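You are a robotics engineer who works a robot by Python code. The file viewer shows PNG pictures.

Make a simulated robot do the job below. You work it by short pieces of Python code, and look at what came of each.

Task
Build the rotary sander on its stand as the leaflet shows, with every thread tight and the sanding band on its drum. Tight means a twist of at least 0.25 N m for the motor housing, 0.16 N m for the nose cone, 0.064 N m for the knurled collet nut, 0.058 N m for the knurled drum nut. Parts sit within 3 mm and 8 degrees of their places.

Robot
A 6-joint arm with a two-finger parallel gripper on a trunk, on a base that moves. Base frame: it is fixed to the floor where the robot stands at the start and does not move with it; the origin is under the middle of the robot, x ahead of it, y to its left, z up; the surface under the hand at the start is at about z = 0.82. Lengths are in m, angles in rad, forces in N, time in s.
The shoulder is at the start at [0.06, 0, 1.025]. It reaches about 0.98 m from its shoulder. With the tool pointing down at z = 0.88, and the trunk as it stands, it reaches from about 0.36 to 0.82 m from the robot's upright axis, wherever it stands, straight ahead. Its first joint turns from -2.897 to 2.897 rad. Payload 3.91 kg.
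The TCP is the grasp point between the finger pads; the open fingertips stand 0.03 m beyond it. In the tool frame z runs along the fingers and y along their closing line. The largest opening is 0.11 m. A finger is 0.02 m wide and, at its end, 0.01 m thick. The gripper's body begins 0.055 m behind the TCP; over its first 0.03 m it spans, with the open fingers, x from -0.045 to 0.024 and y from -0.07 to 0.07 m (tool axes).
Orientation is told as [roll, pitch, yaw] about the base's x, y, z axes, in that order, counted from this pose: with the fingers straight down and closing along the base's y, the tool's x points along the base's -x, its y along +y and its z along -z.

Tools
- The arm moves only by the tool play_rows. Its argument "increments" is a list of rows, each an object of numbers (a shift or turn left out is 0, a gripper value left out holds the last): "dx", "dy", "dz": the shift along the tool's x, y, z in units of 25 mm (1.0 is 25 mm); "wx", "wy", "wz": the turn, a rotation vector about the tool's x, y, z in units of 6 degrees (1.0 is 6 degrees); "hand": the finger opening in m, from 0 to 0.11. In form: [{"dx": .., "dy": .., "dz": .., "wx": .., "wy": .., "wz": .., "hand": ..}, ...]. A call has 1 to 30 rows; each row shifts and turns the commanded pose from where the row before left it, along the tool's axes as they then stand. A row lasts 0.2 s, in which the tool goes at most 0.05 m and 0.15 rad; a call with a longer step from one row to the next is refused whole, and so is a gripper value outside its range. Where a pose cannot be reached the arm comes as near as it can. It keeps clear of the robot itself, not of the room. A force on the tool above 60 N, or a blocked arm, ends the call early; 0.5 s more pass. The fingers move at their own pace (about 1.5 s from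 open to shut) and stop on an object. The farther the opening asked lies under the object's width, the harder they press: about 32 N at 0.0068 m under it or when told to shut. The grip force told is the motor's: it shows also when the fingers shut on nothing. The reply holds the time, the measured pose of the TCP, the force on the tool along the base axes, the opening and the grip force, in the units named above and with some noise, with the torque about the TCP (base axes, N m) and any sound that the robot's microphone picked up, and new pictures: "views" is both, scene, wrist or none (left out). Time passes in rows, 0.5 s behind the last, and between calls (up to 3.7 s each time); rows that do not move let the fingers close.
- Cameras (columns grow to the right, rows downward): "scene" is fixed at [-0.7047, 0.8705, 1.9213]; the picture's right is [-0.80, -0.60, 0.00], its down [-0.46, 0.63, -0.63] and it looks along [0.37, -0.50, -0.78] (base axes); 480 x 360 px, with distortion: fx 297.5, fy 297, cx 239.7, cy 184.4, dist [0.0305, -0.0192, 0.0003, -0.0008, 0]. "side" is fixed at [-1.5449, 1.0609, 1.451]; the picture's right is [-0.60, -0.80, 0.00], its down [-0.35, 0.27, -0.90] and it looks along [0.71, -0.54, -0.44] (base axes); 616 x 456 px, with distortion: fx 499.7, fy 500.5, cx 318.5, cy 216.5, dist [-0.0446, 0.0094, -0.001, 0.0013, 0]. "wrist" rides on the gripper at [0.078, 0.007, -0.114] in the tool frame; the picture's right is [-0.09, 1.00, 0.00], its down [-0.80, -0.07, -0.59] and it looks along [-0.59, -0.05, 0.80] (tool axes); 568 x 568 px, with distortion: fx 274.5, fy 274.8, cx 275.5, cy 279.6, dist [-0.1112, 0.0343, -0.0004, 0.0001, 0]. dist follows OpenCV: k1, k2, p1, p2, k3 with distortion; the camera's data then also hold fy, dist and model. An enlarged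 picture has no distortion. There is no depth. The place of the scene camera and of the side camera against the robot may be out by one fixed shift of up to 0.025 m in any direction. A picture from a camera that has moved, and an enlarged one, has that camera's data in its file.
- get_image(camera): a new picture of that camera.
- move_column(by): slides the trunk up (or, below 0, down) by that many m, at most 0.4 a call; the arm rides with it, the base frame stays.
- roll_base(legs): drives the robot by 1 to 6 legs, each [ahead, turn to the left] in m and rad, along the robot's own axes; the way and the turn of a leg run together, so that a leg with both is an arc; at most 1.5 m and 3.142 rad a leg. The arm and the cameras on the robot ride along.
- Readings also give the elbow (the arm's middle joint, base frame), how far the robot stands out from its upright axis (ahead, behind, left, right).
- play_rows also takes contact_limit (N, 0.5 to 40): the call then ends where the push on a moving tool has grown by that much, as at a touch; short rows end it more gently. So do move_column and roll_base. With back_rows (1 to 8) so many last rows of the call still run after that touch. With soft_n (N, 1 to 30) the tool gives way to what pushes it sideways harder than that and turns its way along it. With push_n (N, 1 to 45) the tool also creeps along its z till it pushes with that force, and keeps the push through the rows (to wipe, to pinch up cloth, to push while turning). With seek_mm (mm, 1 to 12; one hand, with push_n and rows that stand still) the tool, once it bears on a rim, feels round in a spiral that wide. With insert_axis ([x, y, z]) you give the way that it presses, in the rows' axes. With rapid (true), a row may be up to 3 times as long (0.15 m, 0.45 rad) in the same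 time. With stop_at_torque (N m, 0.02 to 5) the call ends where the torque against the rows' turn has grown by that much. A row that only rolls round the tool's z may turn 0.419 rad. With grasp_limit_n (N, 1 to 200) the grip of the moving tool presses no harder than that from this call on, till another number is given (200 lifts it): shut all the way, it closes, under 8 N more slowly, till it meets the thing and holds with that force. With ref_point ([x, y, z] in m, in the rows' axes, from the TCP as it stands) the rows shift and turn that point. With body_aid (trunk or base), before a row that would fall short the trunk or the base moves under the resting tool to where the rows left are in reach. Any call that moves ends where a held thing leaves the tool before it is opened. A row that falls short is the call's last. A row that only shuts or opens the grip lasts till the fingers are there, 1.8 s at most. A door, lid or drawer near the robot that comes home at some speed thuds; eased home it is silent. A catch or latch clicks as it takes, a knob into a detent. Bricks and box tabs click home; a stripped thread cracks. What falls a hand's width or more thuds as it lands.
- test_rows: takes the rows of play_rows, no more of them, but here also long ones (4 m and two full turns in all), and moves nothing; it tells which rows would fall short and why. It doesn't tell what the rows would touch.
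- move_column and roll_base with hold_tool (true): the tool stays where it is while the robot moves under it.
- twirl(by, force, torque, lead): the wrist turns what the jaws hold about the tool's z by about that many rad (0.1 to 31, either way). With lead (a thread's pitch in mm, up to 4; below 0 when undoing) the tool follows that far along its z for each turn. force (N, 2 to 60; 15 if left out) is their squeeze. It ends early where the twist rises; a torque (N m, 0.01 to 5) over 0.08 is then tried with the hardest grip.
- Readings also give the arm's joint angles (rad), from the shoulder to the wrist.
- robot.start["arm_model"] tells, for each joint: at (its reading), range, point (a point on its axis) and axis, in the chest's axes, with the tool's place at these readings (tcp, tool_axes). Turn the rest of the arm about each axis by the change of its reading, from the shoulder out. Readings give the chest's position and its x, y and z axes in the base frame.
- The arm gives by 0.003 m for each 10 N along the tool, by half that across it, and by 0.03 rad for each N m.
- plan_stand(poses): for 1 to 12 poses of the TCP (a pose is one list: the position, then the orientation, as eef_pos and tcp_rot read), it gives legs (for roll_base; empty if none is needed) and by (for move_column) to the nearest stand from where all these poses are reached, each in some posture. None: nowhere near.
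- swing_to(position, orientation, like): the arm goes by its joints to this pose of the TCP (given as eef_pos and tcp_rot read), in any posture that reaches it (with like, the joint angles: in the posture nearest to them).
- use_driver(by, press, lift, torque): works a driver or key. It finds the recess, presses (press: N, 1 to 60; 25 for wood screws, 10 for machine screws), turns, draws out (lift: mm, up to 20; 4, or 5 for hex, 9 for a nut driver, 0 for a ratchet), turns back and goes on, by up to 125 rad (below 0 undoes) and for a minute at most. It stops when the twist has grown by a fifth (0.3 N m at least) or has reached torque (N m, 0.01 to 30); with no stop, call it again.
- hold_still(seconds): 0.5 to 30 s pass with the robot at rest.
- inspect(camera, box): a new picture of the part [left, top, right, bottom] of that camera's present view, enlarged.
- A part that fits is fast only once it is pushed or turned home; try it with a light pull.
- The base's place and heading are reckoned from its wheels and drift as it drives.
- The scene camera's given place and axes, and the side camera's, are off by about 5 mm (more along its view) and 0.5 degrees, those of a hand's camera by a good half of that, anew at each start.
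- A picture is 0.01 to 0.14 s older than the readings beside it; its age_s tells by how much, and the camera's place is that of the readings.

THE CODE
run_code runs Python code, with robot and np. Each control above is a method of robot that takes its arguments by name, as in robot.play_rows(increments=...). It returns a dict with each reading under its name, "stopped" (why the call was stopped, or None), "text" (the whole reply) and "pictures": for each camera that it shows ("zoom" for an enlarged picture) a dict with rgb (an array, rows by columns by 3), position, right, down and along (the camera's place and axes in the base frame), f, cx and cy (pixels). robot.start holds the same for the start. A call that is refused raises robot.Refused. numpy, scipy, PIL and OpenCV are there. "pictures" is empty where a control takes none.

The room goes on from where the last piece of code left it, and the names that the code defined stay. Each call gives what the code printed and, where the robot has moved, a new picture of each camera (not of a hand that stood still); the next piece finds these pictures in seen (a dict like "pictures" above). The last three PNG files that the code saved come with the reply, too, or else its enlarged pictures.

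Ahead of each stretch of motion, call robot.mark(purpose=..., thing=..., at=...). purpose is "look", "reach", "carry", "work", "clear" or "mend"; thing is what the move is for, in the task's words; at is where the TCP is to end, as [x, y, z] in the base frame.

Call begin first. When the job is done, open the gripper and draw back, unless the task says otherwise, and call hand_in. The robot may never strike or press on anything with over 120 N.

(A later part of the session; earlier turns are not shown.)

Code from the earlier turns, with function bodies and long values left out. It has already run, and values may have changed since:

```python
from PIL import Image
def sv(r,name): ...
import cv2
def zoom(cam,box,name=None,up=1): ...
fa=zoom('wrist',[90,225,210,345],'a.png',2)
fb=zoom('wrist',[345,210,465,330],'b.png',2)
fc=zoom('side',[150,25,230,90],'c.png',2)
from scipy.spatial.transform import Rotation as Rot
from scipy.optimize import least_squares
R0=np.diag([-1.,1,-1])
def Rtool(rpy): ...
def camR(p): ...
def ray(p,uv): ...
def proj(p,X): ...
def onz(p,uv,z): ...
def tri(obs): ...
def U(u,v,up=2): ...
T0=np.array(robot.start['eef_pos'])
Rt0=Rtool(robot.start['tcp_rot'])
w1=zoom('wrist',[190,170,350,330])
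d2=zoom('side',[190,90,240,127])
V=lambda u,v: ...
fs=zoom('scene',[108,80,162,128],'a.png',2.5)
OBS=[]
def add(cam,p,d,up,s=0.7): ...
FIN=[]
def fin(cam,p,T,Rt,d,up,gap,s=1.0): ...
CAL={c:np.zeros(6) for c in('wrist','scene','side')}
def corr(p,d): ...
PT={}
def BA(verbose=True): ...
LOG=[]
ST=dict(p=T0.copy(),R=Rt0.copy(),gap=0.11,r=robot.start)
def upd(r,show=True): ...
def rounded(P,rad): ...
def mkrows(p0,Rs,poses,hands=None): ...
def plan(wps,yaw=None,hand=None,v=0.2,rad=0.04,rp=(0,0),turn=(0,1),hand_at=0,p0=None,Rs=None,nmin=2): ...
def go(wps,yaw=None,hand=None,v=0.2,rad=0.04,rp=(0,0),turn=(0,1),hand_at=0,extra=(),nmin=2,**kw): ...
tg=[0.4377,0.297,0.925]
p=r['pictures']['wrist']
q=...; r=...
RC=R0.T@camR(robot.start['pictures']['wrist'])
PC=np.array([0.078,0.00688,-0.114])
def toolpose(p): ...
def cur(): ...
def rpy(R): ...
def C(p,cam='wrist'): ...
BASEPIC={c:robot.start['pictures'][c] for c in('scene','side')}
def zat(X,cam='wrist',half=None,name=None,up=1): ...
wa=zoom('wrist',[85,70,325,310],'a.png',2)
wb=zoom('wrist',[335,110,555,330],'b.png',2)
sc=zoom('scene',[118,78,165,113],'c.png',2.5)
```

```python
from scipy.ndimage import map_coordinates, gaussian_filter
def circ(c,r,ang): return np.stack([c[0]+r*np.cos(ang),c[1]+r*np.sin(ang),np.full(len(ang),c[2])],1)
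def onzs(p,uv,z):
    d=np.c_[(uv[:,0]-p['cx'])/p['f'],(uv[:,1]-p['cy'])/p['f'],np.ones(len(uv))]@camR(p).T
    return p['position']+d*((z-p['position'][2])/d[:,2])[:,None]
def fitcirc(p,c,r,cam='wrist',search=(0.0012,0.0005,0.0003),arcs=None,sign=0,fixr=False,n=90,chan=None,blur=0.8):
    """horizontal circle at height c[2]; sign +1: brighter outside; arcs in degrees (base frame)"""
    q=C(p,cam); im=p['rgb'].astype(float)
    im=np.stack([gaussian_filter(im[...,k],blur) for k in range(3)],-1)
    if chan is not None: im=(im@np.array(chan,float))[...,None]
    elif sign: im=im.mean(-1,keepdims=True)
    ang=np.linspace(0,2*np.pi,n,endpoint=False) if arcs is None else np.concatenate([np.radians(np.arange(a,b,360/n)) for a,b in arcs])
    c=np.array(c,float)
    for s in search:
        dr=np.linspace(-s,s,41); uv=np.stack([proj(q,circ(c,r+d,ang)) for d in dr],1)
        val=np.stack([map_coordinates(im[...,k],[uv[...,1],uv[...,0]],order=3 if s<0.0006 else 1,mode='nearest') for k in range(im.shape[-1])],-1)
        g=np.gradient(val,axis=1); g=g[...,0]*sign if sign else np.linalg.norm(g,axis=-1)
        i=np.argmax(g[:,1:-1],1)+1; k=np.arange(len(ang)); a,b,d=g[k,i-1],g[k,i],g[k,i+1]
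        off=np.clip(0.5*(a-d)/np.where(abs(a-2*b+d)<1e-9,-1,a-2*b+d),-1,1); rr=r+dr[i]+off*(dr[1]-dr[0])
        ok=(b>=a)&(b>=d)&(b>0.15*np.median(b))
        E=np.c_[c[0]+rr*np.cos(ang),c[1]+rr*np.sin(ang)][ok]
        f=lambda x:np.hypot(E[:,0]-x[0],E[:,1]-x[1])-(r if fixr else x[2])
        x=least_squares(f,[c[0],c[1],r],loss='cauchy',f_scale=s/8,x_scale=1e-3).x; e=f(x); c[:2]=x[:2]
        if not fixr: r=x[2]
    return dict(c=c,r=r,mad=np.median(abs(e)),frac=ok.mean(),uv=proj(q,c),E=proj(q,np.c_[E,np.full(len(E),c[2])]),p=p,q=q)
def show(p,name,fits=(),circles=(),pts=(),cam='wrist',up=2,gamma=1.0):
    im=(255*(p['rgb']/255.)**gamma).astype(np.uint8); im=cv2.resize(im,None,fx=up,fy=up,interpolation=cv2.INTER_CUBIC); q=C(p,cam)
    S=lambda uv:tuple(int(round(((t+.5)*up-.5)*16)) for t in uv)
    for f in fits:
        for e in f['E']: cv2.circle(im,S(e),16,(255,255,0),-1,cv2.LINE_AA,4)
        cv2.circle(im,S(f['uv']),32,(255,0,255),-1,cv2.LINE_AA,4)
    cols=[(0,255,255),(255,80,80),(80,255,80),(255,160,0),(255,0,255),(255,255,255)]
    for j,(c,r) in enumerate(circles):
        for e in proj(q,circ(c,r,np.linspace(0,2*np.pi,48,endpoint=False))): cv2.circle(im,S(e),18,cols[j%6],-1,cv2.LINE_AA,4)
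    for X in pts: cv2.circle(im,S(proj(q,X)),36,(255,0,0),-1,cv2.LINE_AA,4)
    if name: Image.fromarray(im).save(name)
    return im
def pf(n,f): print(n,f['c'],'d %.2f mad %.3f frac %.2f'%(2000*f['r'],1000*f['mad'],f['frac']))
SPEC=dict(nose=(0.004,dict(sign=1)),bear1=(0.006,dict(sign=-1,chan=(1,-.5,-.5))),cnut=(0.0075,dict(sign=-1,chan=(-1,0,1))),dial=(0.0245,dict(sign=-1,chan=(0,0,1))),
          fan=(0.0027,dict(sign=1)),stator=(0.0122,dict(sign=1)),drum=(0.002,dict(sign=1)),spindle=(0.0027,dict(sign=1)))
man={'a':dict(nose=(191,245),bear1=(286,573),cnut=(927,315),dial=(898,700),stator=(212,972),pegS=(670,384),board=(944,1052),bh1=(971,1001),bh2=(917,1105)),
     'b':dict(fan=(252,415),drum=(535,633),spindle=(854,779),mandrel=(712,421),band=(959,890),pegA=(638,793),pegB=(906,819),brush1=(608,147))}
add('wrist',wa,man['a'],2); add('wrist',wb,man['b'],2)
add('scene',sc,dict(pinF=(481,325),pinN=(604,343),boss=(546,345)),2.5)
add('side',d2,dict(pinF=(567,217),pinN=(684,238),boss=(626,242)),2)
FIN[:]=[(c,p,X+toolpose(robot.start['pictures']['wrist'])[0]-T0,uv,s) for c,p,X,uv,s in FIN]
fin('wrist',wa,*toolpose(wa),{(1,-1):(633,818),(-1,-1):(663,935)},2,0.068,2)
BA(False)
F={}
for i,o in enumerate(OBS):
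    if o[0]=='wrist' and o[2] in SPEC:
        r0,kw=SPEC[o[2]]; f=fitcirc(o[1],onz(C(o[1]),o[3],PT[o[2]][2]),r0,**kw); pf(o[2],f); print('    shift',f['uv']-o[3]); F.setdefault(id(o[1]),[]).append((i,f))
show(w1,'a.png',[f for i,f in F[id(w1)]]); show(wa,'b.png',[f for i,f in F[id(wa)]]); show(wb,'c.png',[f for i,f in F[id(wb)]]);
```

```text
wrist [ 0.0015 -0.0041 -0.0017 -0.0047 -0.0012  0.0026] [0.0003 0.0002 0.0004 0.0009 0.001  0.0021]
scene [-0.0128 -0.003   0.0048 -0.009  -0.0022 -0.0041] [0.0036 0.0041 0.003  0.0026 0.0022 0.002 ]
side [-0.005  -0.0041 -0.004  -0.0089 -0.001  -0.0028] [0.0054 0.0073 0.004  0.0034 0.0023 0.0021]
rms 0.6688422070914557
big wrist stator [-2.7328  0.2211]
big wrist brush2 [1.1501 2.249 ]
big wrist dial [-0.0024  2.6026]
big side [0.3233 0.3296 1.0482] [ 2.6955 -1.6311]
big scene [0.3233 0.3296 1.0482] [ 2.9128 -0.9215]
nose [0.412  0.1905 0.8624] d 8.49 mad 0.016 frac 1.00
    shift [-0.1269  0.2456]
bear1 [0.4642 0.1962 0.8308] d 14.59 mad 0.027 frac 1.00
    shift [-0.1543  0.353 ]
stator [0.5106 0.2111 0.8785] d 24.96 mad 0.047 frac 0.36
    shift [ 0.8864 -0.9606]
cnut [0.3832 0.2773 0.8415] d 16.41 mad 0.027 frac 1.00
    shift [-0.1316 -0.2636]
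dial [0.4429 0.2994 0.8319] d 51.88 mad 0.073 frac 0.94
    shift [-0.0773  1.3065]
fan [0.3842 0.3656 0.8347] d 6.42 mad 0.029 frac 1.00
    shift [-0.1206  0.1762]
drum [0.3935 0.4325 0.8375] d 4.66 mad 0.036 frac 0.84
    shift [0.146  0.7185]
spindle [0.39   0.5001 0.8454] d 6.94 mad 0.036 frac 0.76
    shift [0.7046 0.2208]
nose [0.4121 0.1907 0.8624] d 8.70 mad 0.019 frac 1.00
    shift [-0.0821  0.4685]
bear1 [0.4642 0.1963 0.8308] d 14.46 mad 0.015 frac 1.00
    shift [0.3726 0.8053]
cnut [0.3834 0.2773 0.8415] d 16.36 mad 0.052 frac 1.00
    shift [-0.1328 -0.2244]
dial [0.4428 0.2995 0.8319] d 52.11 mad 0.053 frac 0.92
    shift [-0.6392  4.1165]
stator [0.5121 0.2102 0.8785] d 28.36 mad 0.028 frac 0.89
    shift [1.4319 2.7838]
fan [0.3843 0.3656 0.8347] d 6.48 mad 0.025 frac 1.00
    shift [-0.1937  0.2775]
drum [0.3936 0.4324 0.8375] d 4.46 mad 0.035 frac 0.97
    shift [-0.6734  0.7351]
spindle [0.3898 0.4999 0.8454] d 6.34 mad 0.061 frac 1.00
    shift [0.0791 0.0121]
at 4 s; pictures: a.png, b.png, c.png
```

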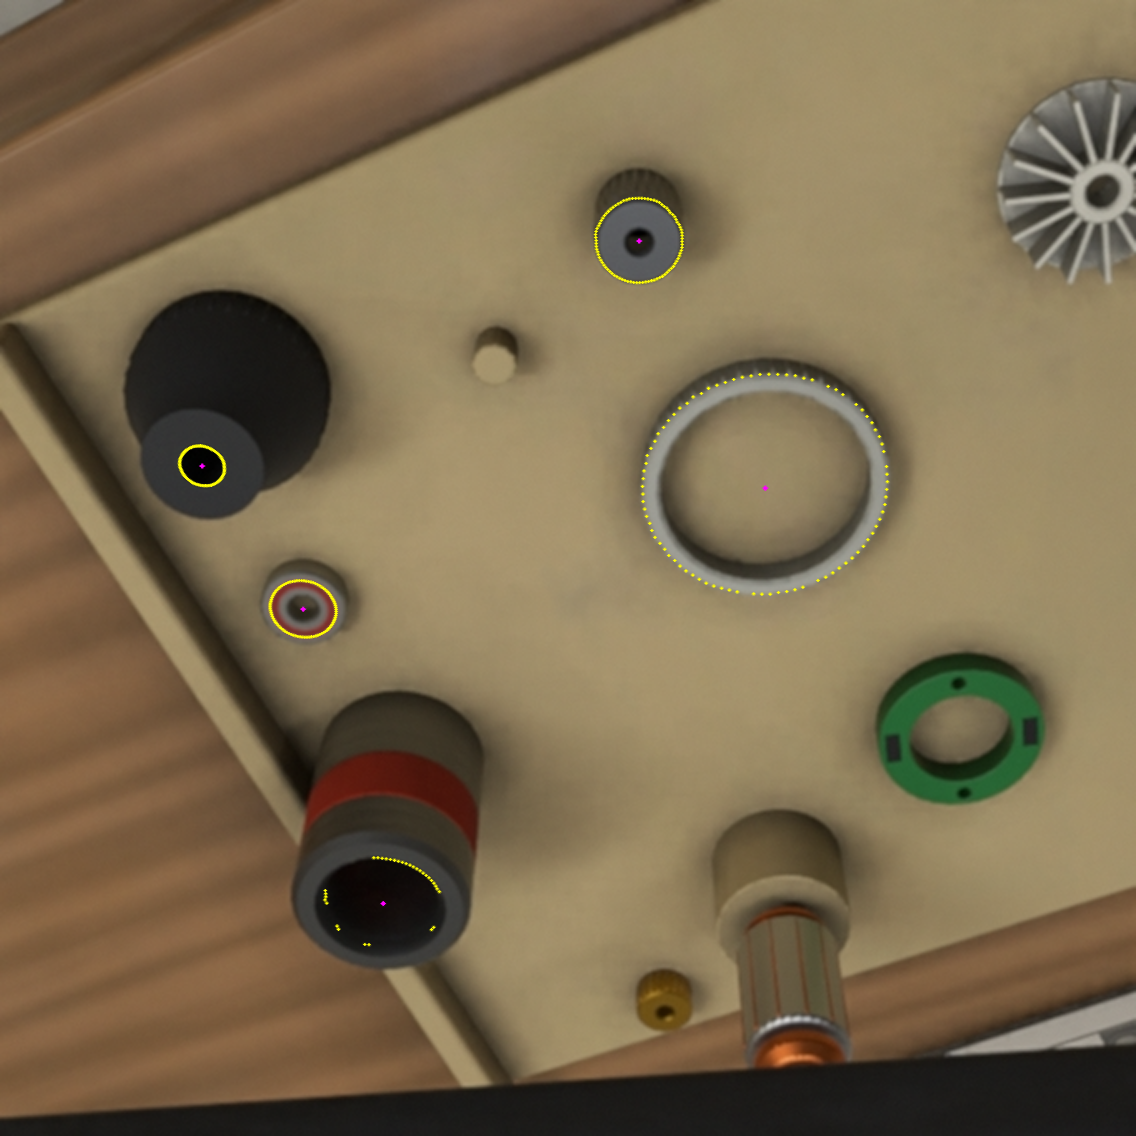

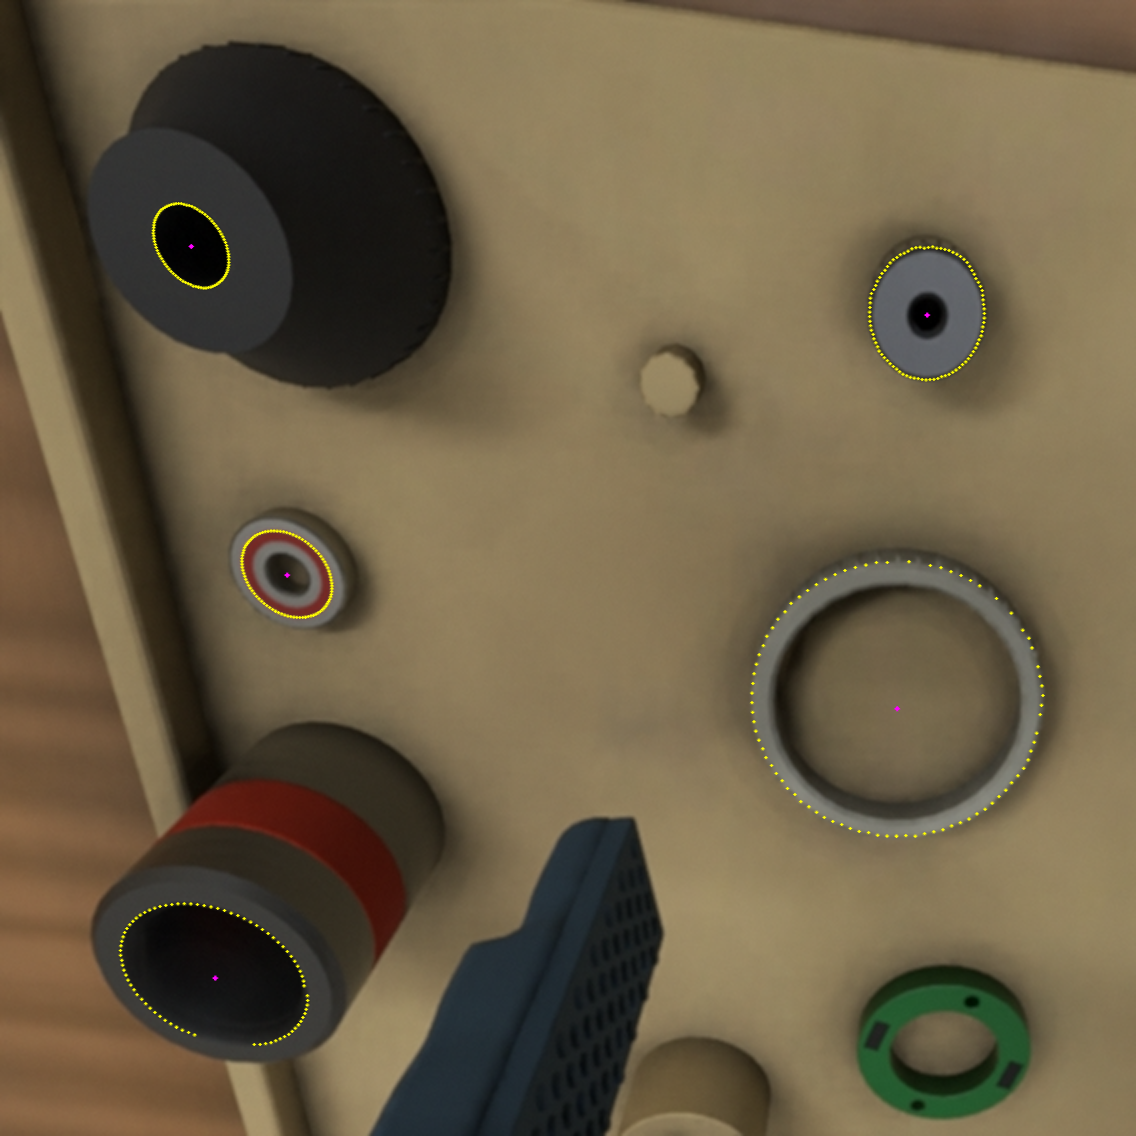

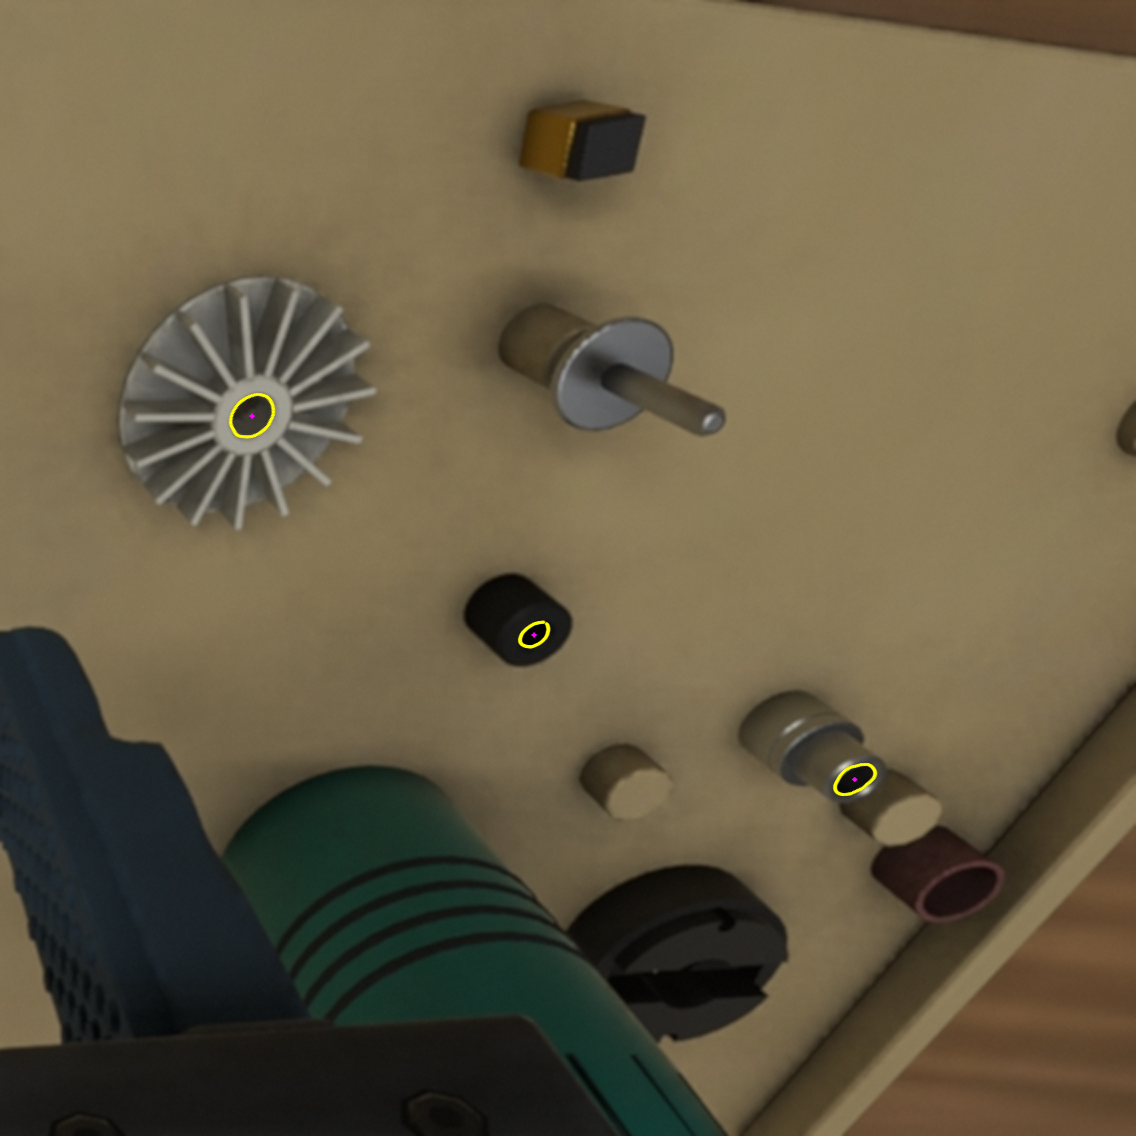

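```python
SPEC['stator']=(0.0141,dict(sign=1)); SPEC['dial']=(0.026,dict(sign=-1,chan=(0,0,1))); SPEC['bear1']=(0.0072,SPEC['bear1'][1]); SPEC['cnut']=(0.0082,SPEC['cnut'][1]); SPEC['fan']=(0.0032,dict(sign=1)); SPEC['drum']=(0.0022,dict(sign=1)); SPEC['spindle']=(0.0032,dict(sign=1))
SPEC['board']=(0.0187,dict(sign=-1,chan=(-.5,1,-.5)))
for i,o in enumerate(OBS):
    if o[0]=='wrist' and o[2] in SPEC and o[2]!='board':
        r0,kw=SPEC[o[2]]; f=fitcirc(o[1],onz(C(o[1]),o[3],PT[o[2]][2]),r0,**kw); OBS[i]=(o[0],o[1],o[2],f['uv'],0.3 if o[2]!='spindle' else 0.7)
OBS[:]=[(o[0],o[1],o[2],o[3],2.0) if o[2] in('board','stator') and o[4]>0.5 else o for o in OBS]
ga=zoom('wrist',[170,215,265,310],'a.png',2); gb=zoom('wrist',[290,205,385,300],'b.png',2)
BA()
```

```text
wrist [ 0.0014 -0.0041 -0.0017 -0.0046 -0.0006  0.0027] [0.0002 0.0002 0.0004 0.0007 0.0008 0.002 ]
scene [-0.0107 -0.0017  0.0039 -0.0083 -0.0033 -0.0043] [0.0036 0.004  0.0025 0.0026 0.0022 0.002 ]
side [-0.0039 -0.0047 -0.0059 -0.0094 -0.0013 -0.0028] [0.0054 0.0069 0.0033 0.0032 0.0023 0.0021]
arm [0.5521 0.298  0.9714] [0.0024 0.0012 0.0017]
band [0.4002 0.5534 0.837 ] [0.0005 0.0004 0.0005]
bear1 [0.4643 0.1962 0.8304] [0.0005 0.0003 0.0008]
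bh1 [0.4964 0.3411 0.832 ] [0.0007 0.0003 0.001 ]
bh2 [0.5281 0.3432 0.8319] [0.0008 0.0004 0.001 ]
board [0.5119 0.3421 0.8317] [0.0015 0.0007 0.0018]
boss [0.7029 0.0031 0.8646] [0.003  0.0017 0.002 ]
brush1 [0.3346 0.3838 0.8402] [0.0003 0.0004 0.0006]
brush2 [0.4725 0.5386 0.8396] [0.0009 0.0005 0.0007]
cnut [0.3834 0.2774 0.8412] [0.0003 0.0002 0.0006]
collet [0.322  0.5073 0.8392] [0.0004 0.0004 0.0006]
dial [0.4428 0.2995 0.8318] [0.0004 0.0002 0.0008]
drum [0.3936 0.4327 0.8373] [0.0003 0.0003 0.0004]
fan [0.3843 0.3658 0.8345] [0.0002 0.0003 0.0005]
housing [0.4525 0.446  0.938 ] [0.0015 0.0006 0.0007]
mandrel [0.3563 0.4013 0.8717] [0.0003 0.0003 0.0005]
nose [0.4121 0.1906 0.8621] [0.0004 0.0002 0.0006]
pegA [0.4107 0.4791 0.8342] [0.0004 0.0003 0.0005]
pegB [0.3934 0.5316 0.8342] [0.0004 0.0004 0.0005]
pegS [0.409  0.2462 0.8329] [0.0004 0.0003 0.0009]
pinF [0.717  0.009  0.8677] [0.0031 0.0018 0.0021]
pinN [ 0.6893 -0.0032  0.8671] [0.0029 0.0017 0.002 ]
spindle [0.3899 0.5003 0.8453] [0.0004 0.0003 0.0005]
stator [0.5112 0.2105 0.8793] [0.0013 0.0005 0.0014]
rms 0.5898337801292474
big wrist brush2 [1.1454 2.385 ]
big side [0.3233 0.3296 1.0482] [ 2.8598 -1.6091]
big scene [0.3233 0.3296 1.0482] [ 2.9059 -1.0569]
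at 4 s; pictures: a.png, b.png
```

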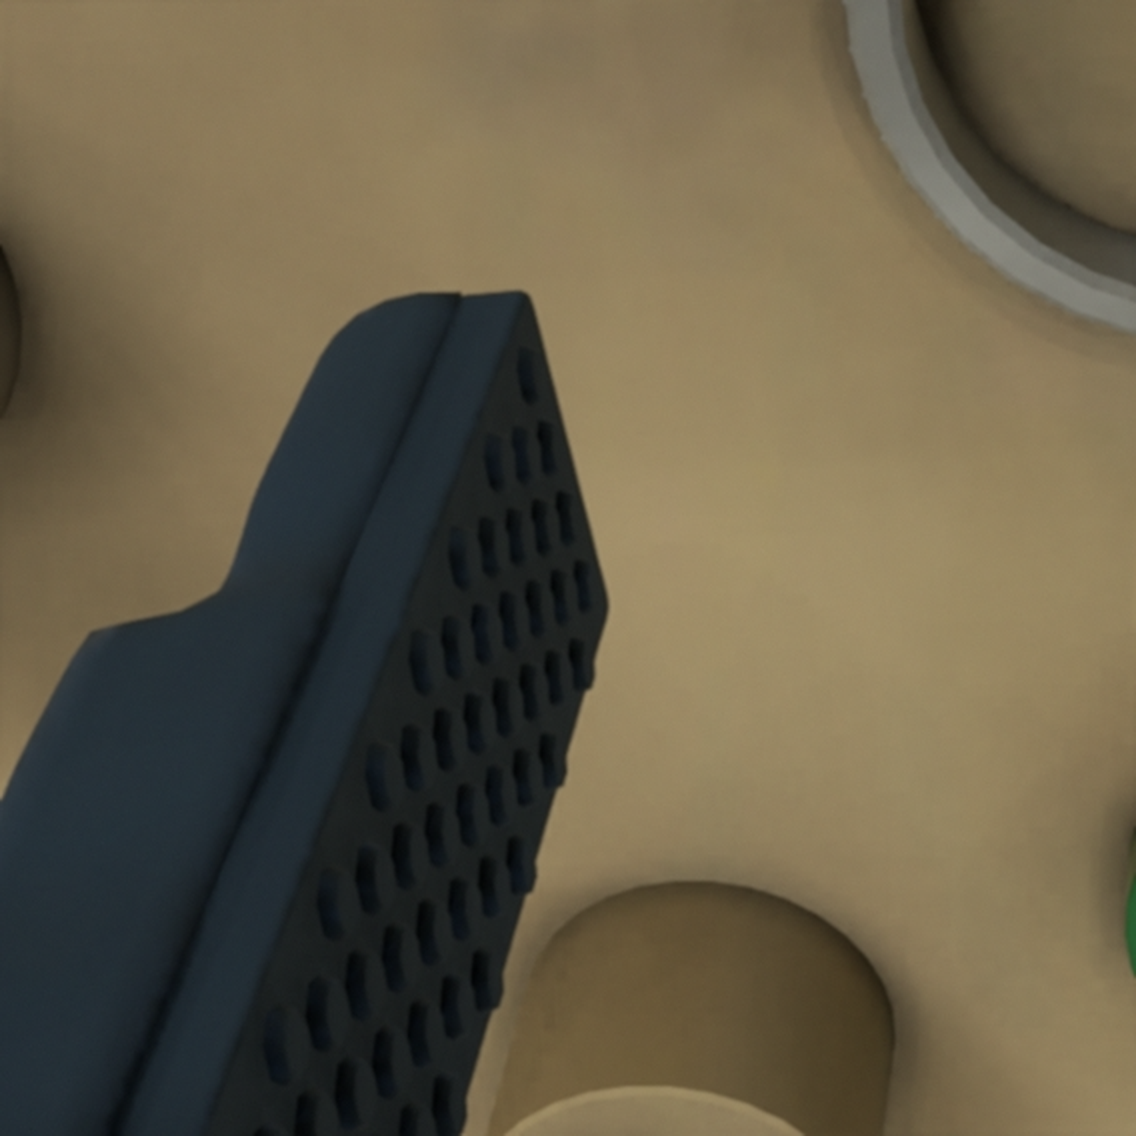

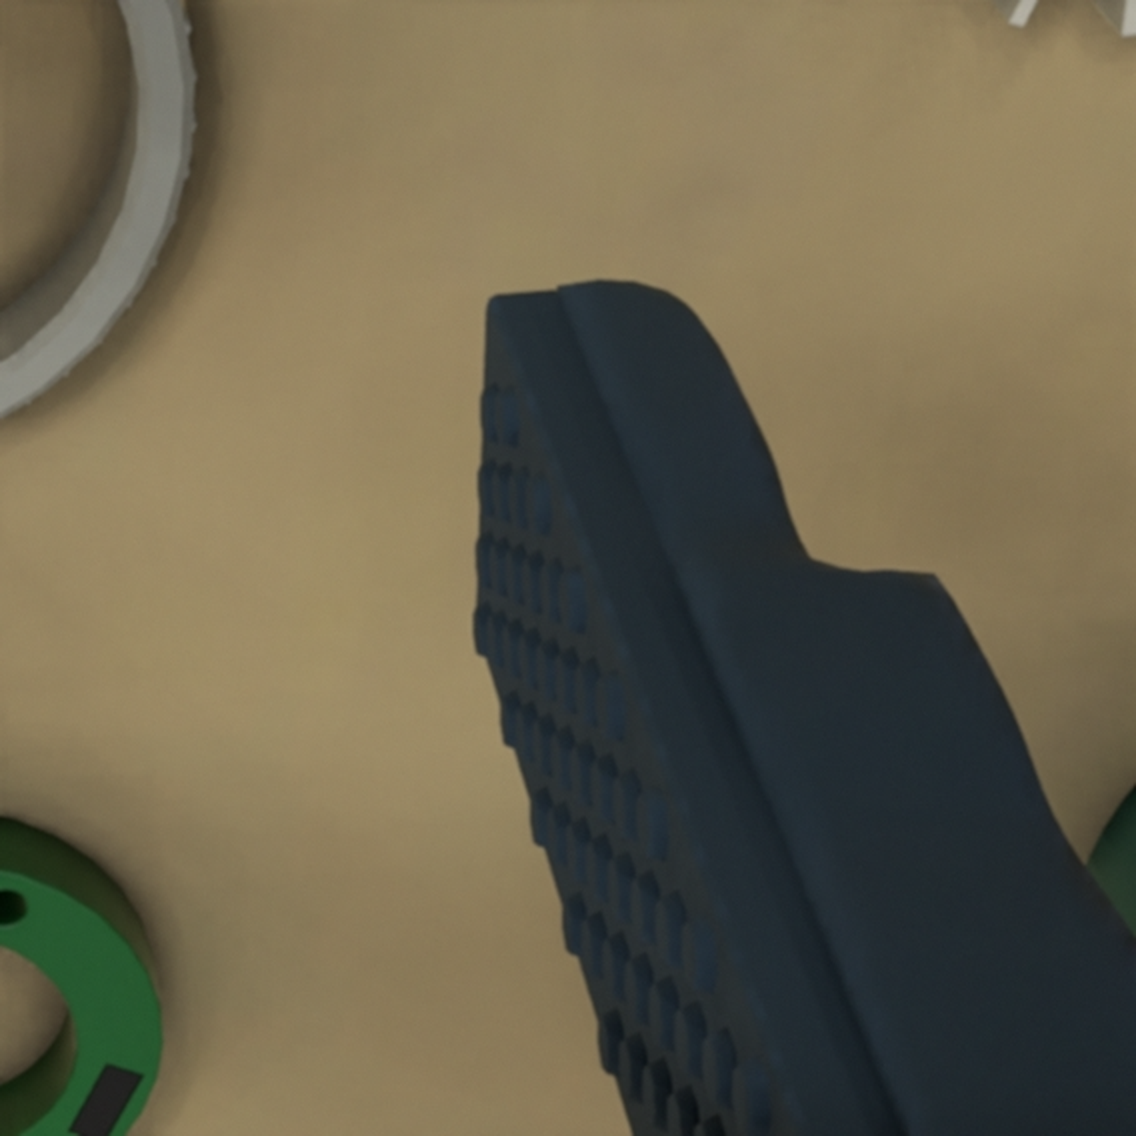

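```python
FIN=[]
def fin(cam,p,T,Rt,d,up,gap,s=1.0):
    for (sx,sy),uv in d.items(): FIN.append((cam,p,(T+Rt@np.array([0.0099*sx,gap/2*sy,0.03]),Rt[:,1]*sy),U(*uv,up),s))
TS=toolpose(robot.start['pictures']['wrist'])
fin('wrist',fa,*TS,{(1,-1):(863,181),(-1,-1):(944,415)},2,0.110,1.5)
fin('wrist',fb,*TS,{(1,1):(203,184),(-1,1):(172,438)},2,0.110,1.5)
fin('side',fc,*TS,{(1,1):(462,826),(-1,-1):(802,766),(1,-1):(833,775)},2,0.110,1.5)
fin('scene',fs,*TS,{(1,-1):(852,531),(-1,-1):(802,505),(1,1):(499,768)},2.5,0.110,1.5)
fin('wrist',ga,*toolpose(ga),{(1,-1):(528,290),(-1,-1):(610,604)},2,0.068,1.5)
fin('wrist',gb,*toolpose(gb),{(1,1):(487,295)},2,0.068,1.5)
EPAD=[0.0005]
def BA(verbose=True):
    names=sorted({o[2] for o in OBS}); names=[n for n in names if sum(o[2]==n for o in OBS)>1]
    for n in names:
        if n not in PT: PT[n]=tri([(corr(o[1],CAL[o[0]]),o[3]) for o in OBS if o[2]==n])[0]
    cams=list(CAL); ob=[o for o in OBS if o[2] in names]
    def res(x):
        D={c:x[6*i:6*i+6] for i,c in enumerate(cams)}; P=dict(zip(names,x[19:].reshape(-1,3))); out=[]; cache={}
        def cp(c,p):
            if id(p) not in cache: cache[id(p)]=corr(p,D[c])
            return cache[id(p)]
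        for c,p,n,uv,s in ob: out+=list((proj(cp(c,p),P[n])-uv)/s)
        for c,p,X,uv,s in FIN: out+=list((proj(cp(c,p),X[0]+x[18]*X[1])-uv)/s)
        out+=list(D['wrist'][:3]/0.003)+list(D['wrist'][3:]/0.005)
        for c in('scene','side'): out+=list(D[c][:3]/0.018)+list(D[c][3:]/0.009)
        return np.array(out)
    x0=np.concatenate([CAL[c] for c in cams]+[EPAD]+[PT[n] for n in names])
    s=least_squares(res,x0,loss='soft_l1',x_scale=0.001)
    cov=np.linalg.inv(s.jac.T@s.jac); sd=np.sqrt(np.diag(cov)); EPAD[0]=s.x[18]; print('pad',EPAD,sd[18])
    for i,c in enumerate(cams): CAL[c]=s.x[6*i:6*i+6]; print(c,CAL[c],sd[6*i:6*i+6])
    for i,n in enumerate(names):
        PT[n]=s.x[19+3*i:22+3*i]
        if verbose is True or (verbose and n in verbose): print(n,PT[n],sd[19+3*i:22+3*i])
    r=s.fun; print('rms',np.sqrt(np.mean(r**2)))
    for i,o in enumerate(ob+FIN):
        if np.hypot(*r[2*i:2*i+2])>2.5: print('big',o[0],o[2],r[2*i:2*i+2])
BA(['dial','boss','pinF','pinN','cnut','bh1','bh2','stator','bear1'])
# radius of a concentric circle through picked pixels, as a function of z
def zr(p,c,uvs,up=2,cam='wrist'):
    q=C(p,cam)
    f=lambda x:[np.hypot(*(onz(q,U(*uv,up),x[0])[:2]-c[:2]))-x[1] for uv in uvs]
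    s=least_squares(f,[c[2]-0.01,0.01],x_scale=1e-3); return s.x,np.round(s.fun*1000,2)
print('stator base',zr(wa,PT['stator'],[(262,741),(320,721),(390,745),(432,790),(444,830)]))
print('nose base',zr(wa,PT['nose'],[(140,100),(240,42),(360,88),(450,250),(420,335),(330,387),(260,371)]))
dz=zat(PT['dial'],name='a.png',up=2)
sd_=zat(PT['boss']-[0,0,0.012],'side',half=16,name='b.png',up=2)
```

```text
pad [np.float64(0.0011287756227695244)] 0.00018238620188974061
wrist [ 0.0021 -0.0041 -0.0047 -0.0058 -0.0045  0.0015] [0.0002 0.0001 0.0006 0.0005 0.0009 0.0016]
scene [-0.0131  0.0114  0.0051 -0.0004 -0.0019  0.0002] [0.0037 0.0044 0.0026 0.0027 0.0022 0.0021]
side [-0.0133  0.0146 -0.0003 -0.0003  0.0021  0.0023] [0.0055 0.007  0.0031 0.0032 0.0023 0.0021]
bear1 [0.4629 0.1954 0.8334] [0.0005 0.0003 0.0009]
bh1 [0.4948 0.3401 0.835 ] [0.0007 0.0004 0.0011]
bh2 [0.5263 0.3421 0.8352] [0.0008 0.0004 0.0011]
boss [0.6999 0.0015 0.8701] [0.0029 0.0017 0.0021]
cnut [0.382  0.2767 0.8435] [0.0003 0.0002 0.0007]
dial [0.4415 0.2987 0.8343] [0.0004 0.0002 0.0009]
pinF [0.7138 0.0074 0.8733] [0.0031 0.0018 0.0022]
pinN [ 0.6864 -0.0048  0.8725] [0.0029 0.0017 0.0021]
stator [0.5093 0.2099 0.8828] [0.0013 0.0005 0.0015]
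rms 0.4695139568674522
big wrist brush2 [1.4656 2.7229]
stator base (array([0.8272, 0.019 ]), array([-0.02,  0.15,  0.  , -0.12, -0.02]))
nose base (array([0.8345, 0.0212]), array([ 0.4 , -0.64, -0.07,  1.05, -0.74, -0.28,  0.27]))
at 4 s; pictures: a.png, b.png
```

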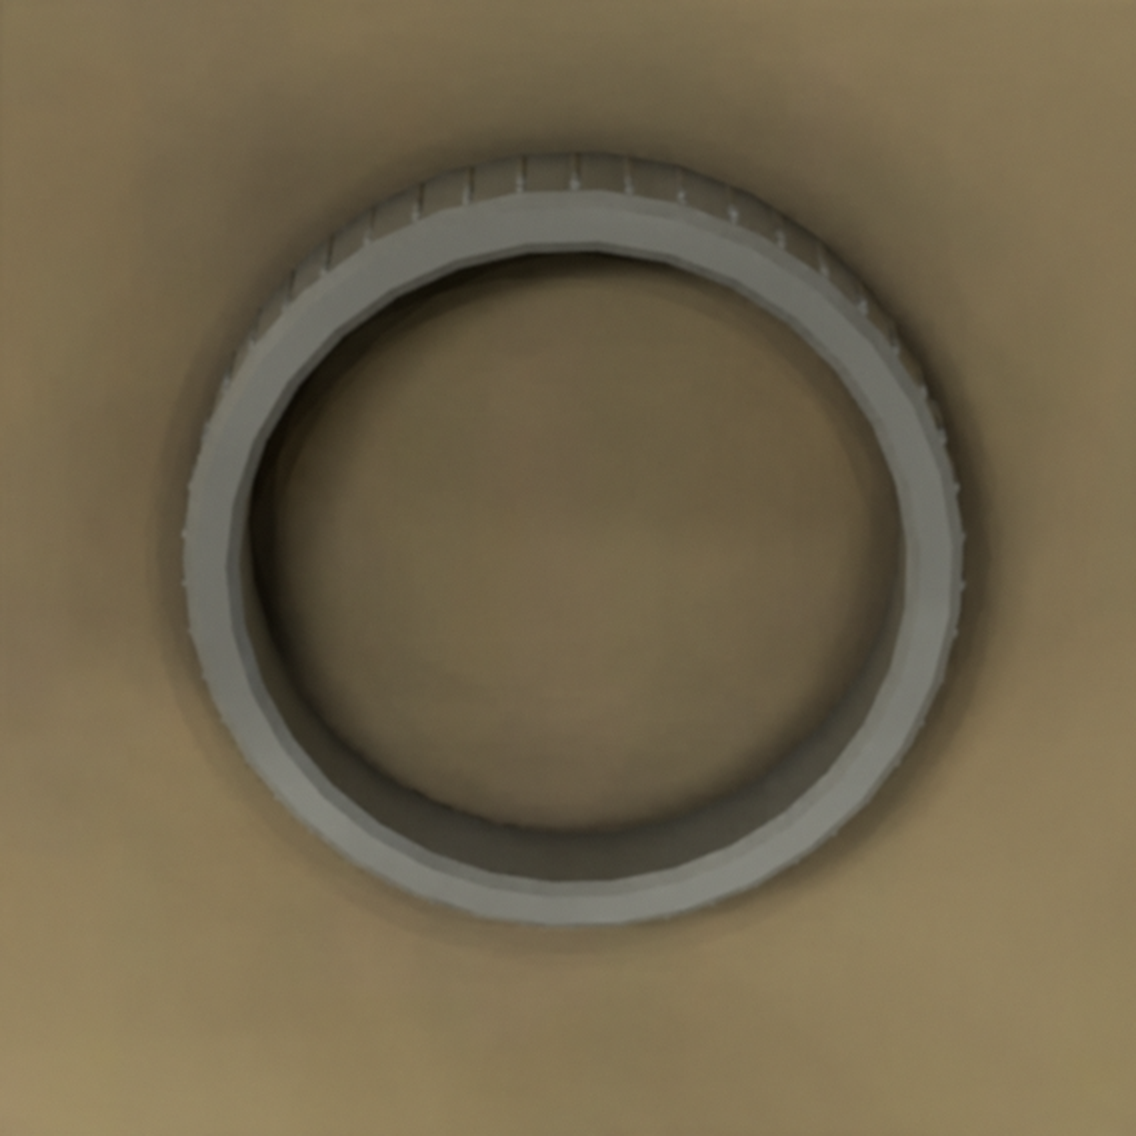

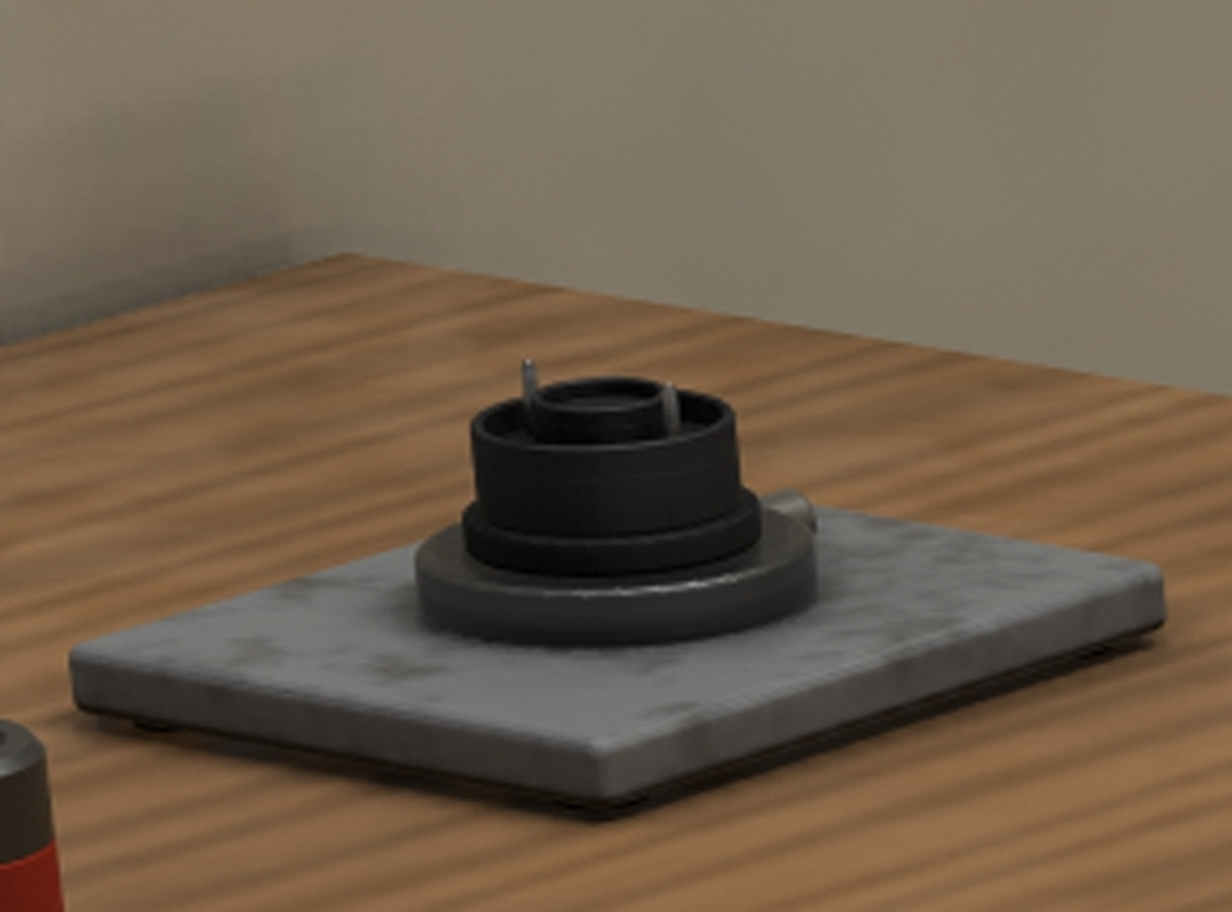

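```python
_upd=upd
def upd(r,show=True):
    _upd(r,False); cur()
    if show:
        print('t',r['time'],'TCP',ST['p'],'rpy',rpy(ST['R']),'| eef',r['eef_pos'],'F',r['wrist_force'],'T',r['ft_torque'],'gap',r['finger_gap'],'grip',r['grip_force'],'stop',r['stopped'])
        known=('time','eef_pos','tcp_rot','wrist_force','ft_torque','finger_gap','grip_force','joint angles','elbow','trunk travel left (down, up)','robot x, y, heading','stands out','chest position','chest axes',"joints allow a turn about the tool's z of")
        for l in r['text'].split('\n'):
            if l.split(':')[0] not in known: print('  >>',l)
    return r
cur()
r=go([[0.4415,0.2987,0.863]],yaw=np.radians(30),v=0.1)
r=go([[0.4415,0.2987,0.852]],yaw=np.radians(30),v=0.006,contact_limit=2.5)
dz=zoom('wrist',[205,215,345,355],'a.png',2)
zat(ST['p']-[0,0,0.02],'side',half=25,name='b.png',up=2);
```

```text
t 5.0 TCP [0.442  0.2999 0.866 ] rpy [-0.0046  0.0037  0.5278] | eef [0.4412, 0.2976, 0.8673] F [0.1, -0.5, -0.3] T [-0.06, 0.01, -0.02] gap 0.0682 grip 0.1 stop None
t 7.5 TCP [0.4417 0.2996 0.857 ] rpy [-0.0023  0.0021  0.5303] | eef [0.4405, 0.298, 0.8574] F [-0.3, -0.3, 0.6] T [-0.03, 0.03, 0.01] gap 0.0681 grip 0.1 stop stopped in row 10: the force on the tool changed by as much as was asked; the commanded pose now lies on the row's line, as far along as the tool got
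  >> stopped in row 10: the force on the tool changed by as much as was asked; the commanded pose now lies on the row's line, as far along as the tool got
at 7 s; pictures: scene, wrist, side, a.png, b.png
```

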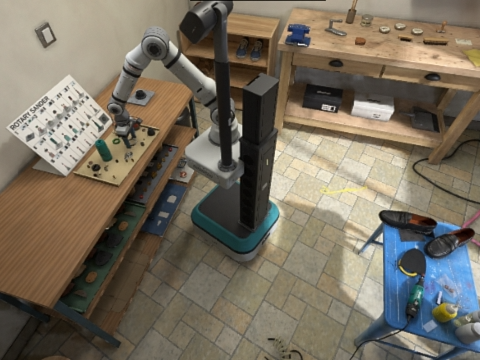

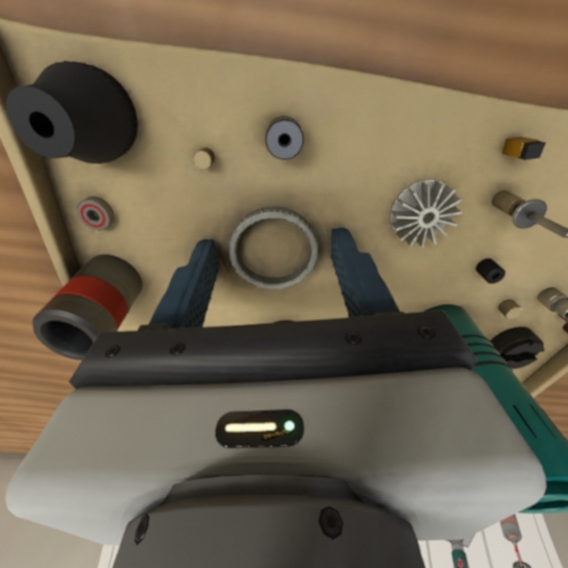

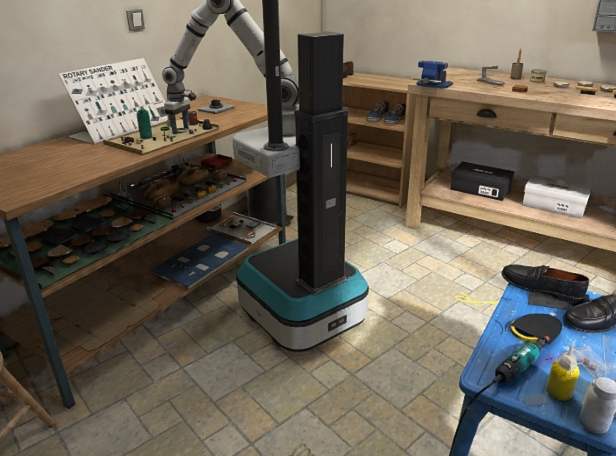

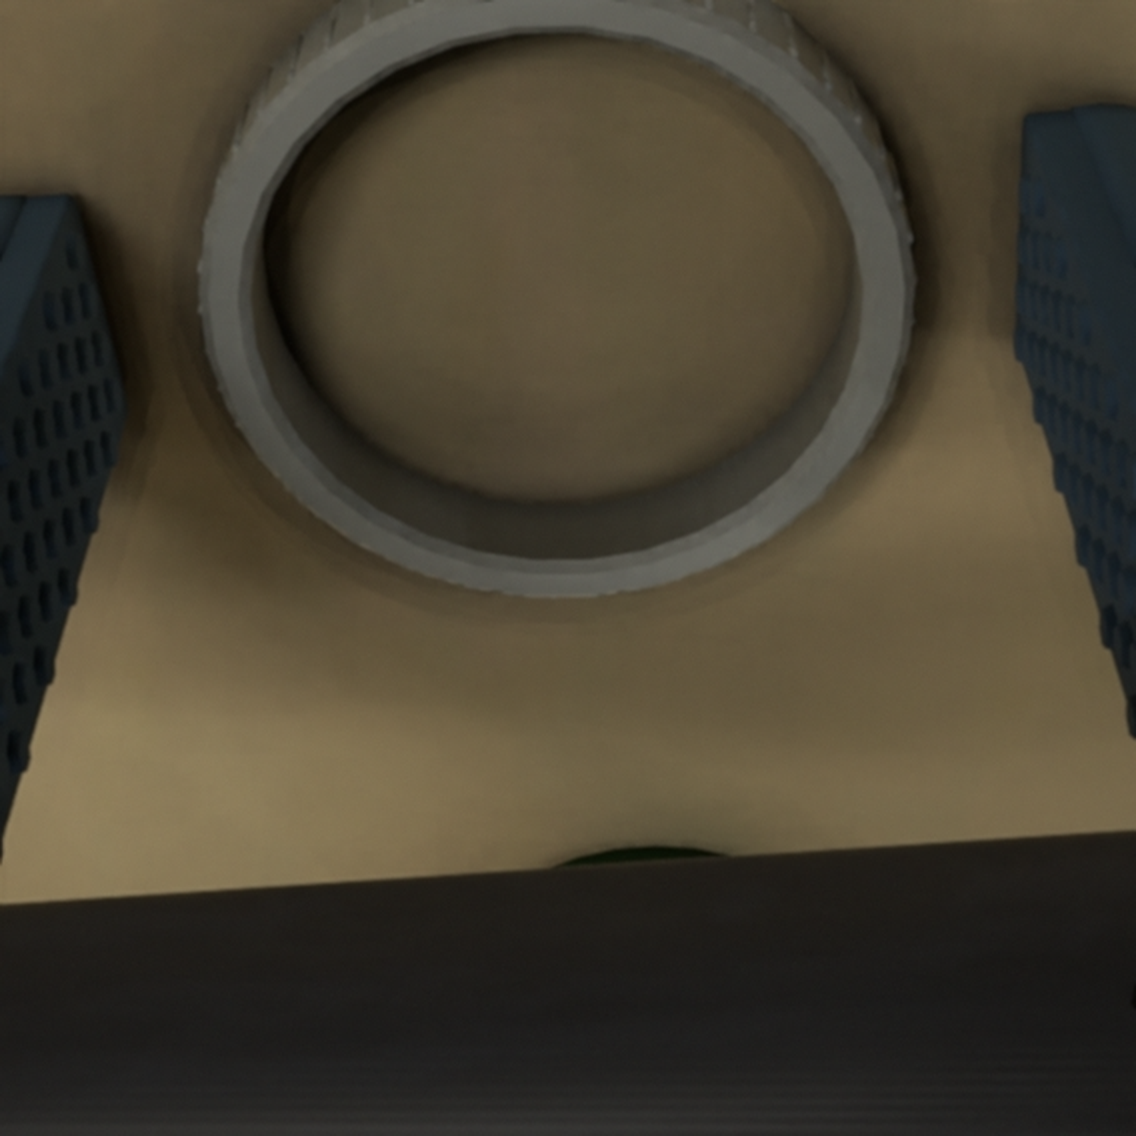

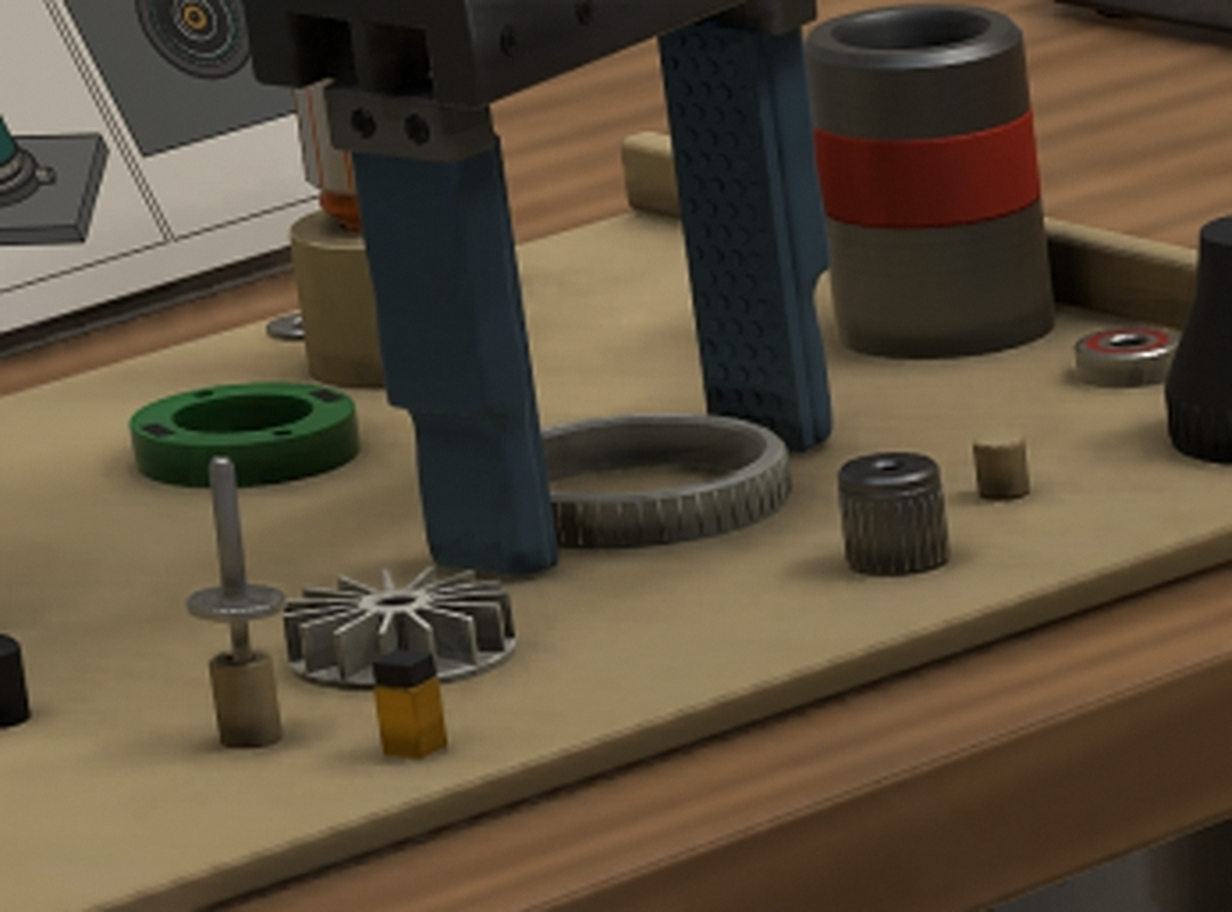

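```python
ZT=0.827
def survey(names,s=0.5,name='a.png',addobs=True):
    ims=[]
    for n in names:
        r0,kw=SPEC[n]; X=PT[n]; d=np.linalg.norm(X-ST['pic']['position'])
        p=zat(X,half=max(47,275*r0/d*1.9)); f=fitcirc(p,X,r0,**kw); pf(n,f); print('    off mm',1000*(f['c']-X)[:2])
        if addobs and f['frac']>0.7: OBS.append(('wrist',p,n,f['uv'],s))
        ims.append(show(p,None,[f],up=1))
    while len(ims)%3: ims.append(np.zeros_like(ims[0]))
    if name: Image.fromarray(np.vstack([np.hstack(ims[i:i+3]) for i in range(0,len(ims),3)])).save(name)
survey(['dial','cnut','nose','bear1','fan','drum'])
fin('side',zat(ST['p']-[0,0,0.02],'side',half=25),ST['p'],ST['R'],{(1,1):(557,567),(1,-1):(805,449)},2,0.068,1.5)
BA(['dial','boss','pinF','pinN','cnut','bh1','bh2','stator','bear1'])
```

```text
dial [0.4414 0.2995 0.8343] d 52.23 mad 0.051 frac 0.92
    off mm [-0.1554  0.8029]
cnut [0.382  0.2769 0.8435] d 16.21 mad 0.058 frac 0.84
    off mm [-0.074   0.2541]
nose [0.4102 0.1912 0.8646] d 8.83 mad 0.007 frac 1.00
    off mm [-0.5288  1.4253]
bear1 [0.4622 0.1966 0.8334] d 14.54 mad 0.011 frac 1.00
    off mm [-0.6881  1.2573]
fan [0.3829 0.3655 0.8365] d 6.54 mad 0.013 frac 1.00
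    off mm [-0.2187  0.3448]
drum [0.3923 0.4324 0.8392] d 4.50 mad 0.018 frac 1.00
    off mm [-0.2208  0.4069]
pad [np.float64(0.0011304565050510688)] 0.00016209481830865036
wrist [ 0.0017 -0.0037 -0.0046 -0.0043 -0.0032  0.006 ] [0.0002 0.0002 0.0005 0.0004 0.0008 0.0019]
scene [-0.0135  0.0036  0.0031 -0.0068 -0.002   0.0025] [0.0038 0.004  0.0026 0.0024 0.0022 0.0024]
side [-0.0176 -0.0015 -0.0056 -0.0094  0.0037  0.0052] [0.0058 0.0065 0.0027 0.0029 0.0024 0.0023]
bear1 [0.4637 0.1954 0.8308] [0.0005 0.0003 0.0008]
bh1 [0.4955 0.3405 0.8341] [0.0007 0.0003 0.001 ]
bh2 [0.5271 0.3424 0.8341] [0.0008 0.0004 0.0011]
boss [ 0.7034 -0.001   0.8642] [0.0029 0.0018 0.0019]
cnut [0.3822 0.2772 0.8426] [0.0003 0.0001 0.0007]
dial [0.4414 0.2992 0.8345] [0.0006 0.0002 0.0011]
pinF [0.7175 0.0048 0.8674] [0.0031 0.0019 0.002 ]
pinN [ 0.6898 -0.0072  0.8667] [0.0029 0.0018 0.0019]
stator [0.5078 0.2102 0.8837] [0.0015 0.0006 0.0017]
rms 1.1524250800604714
big wrist nose [-0.1098 -2.8248]
big wrist brush2 [1.0462 2.3016]
big side stator [-0.5057 -2.4901]
big wrist nose [9.6763 3.955 ]
big wrist bear1 [6.8543 2.627 ]
big wrist dial [2.7856 0.9975]
big wrist dial [-2.4579 -1.4594]
big side (array([0.4159, 0.3238, 0.8269]), array([-0.5058,  0.8626, -0.0023])) [-0.2279 -2.6197]
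at 7 s; pictures: a.png
```

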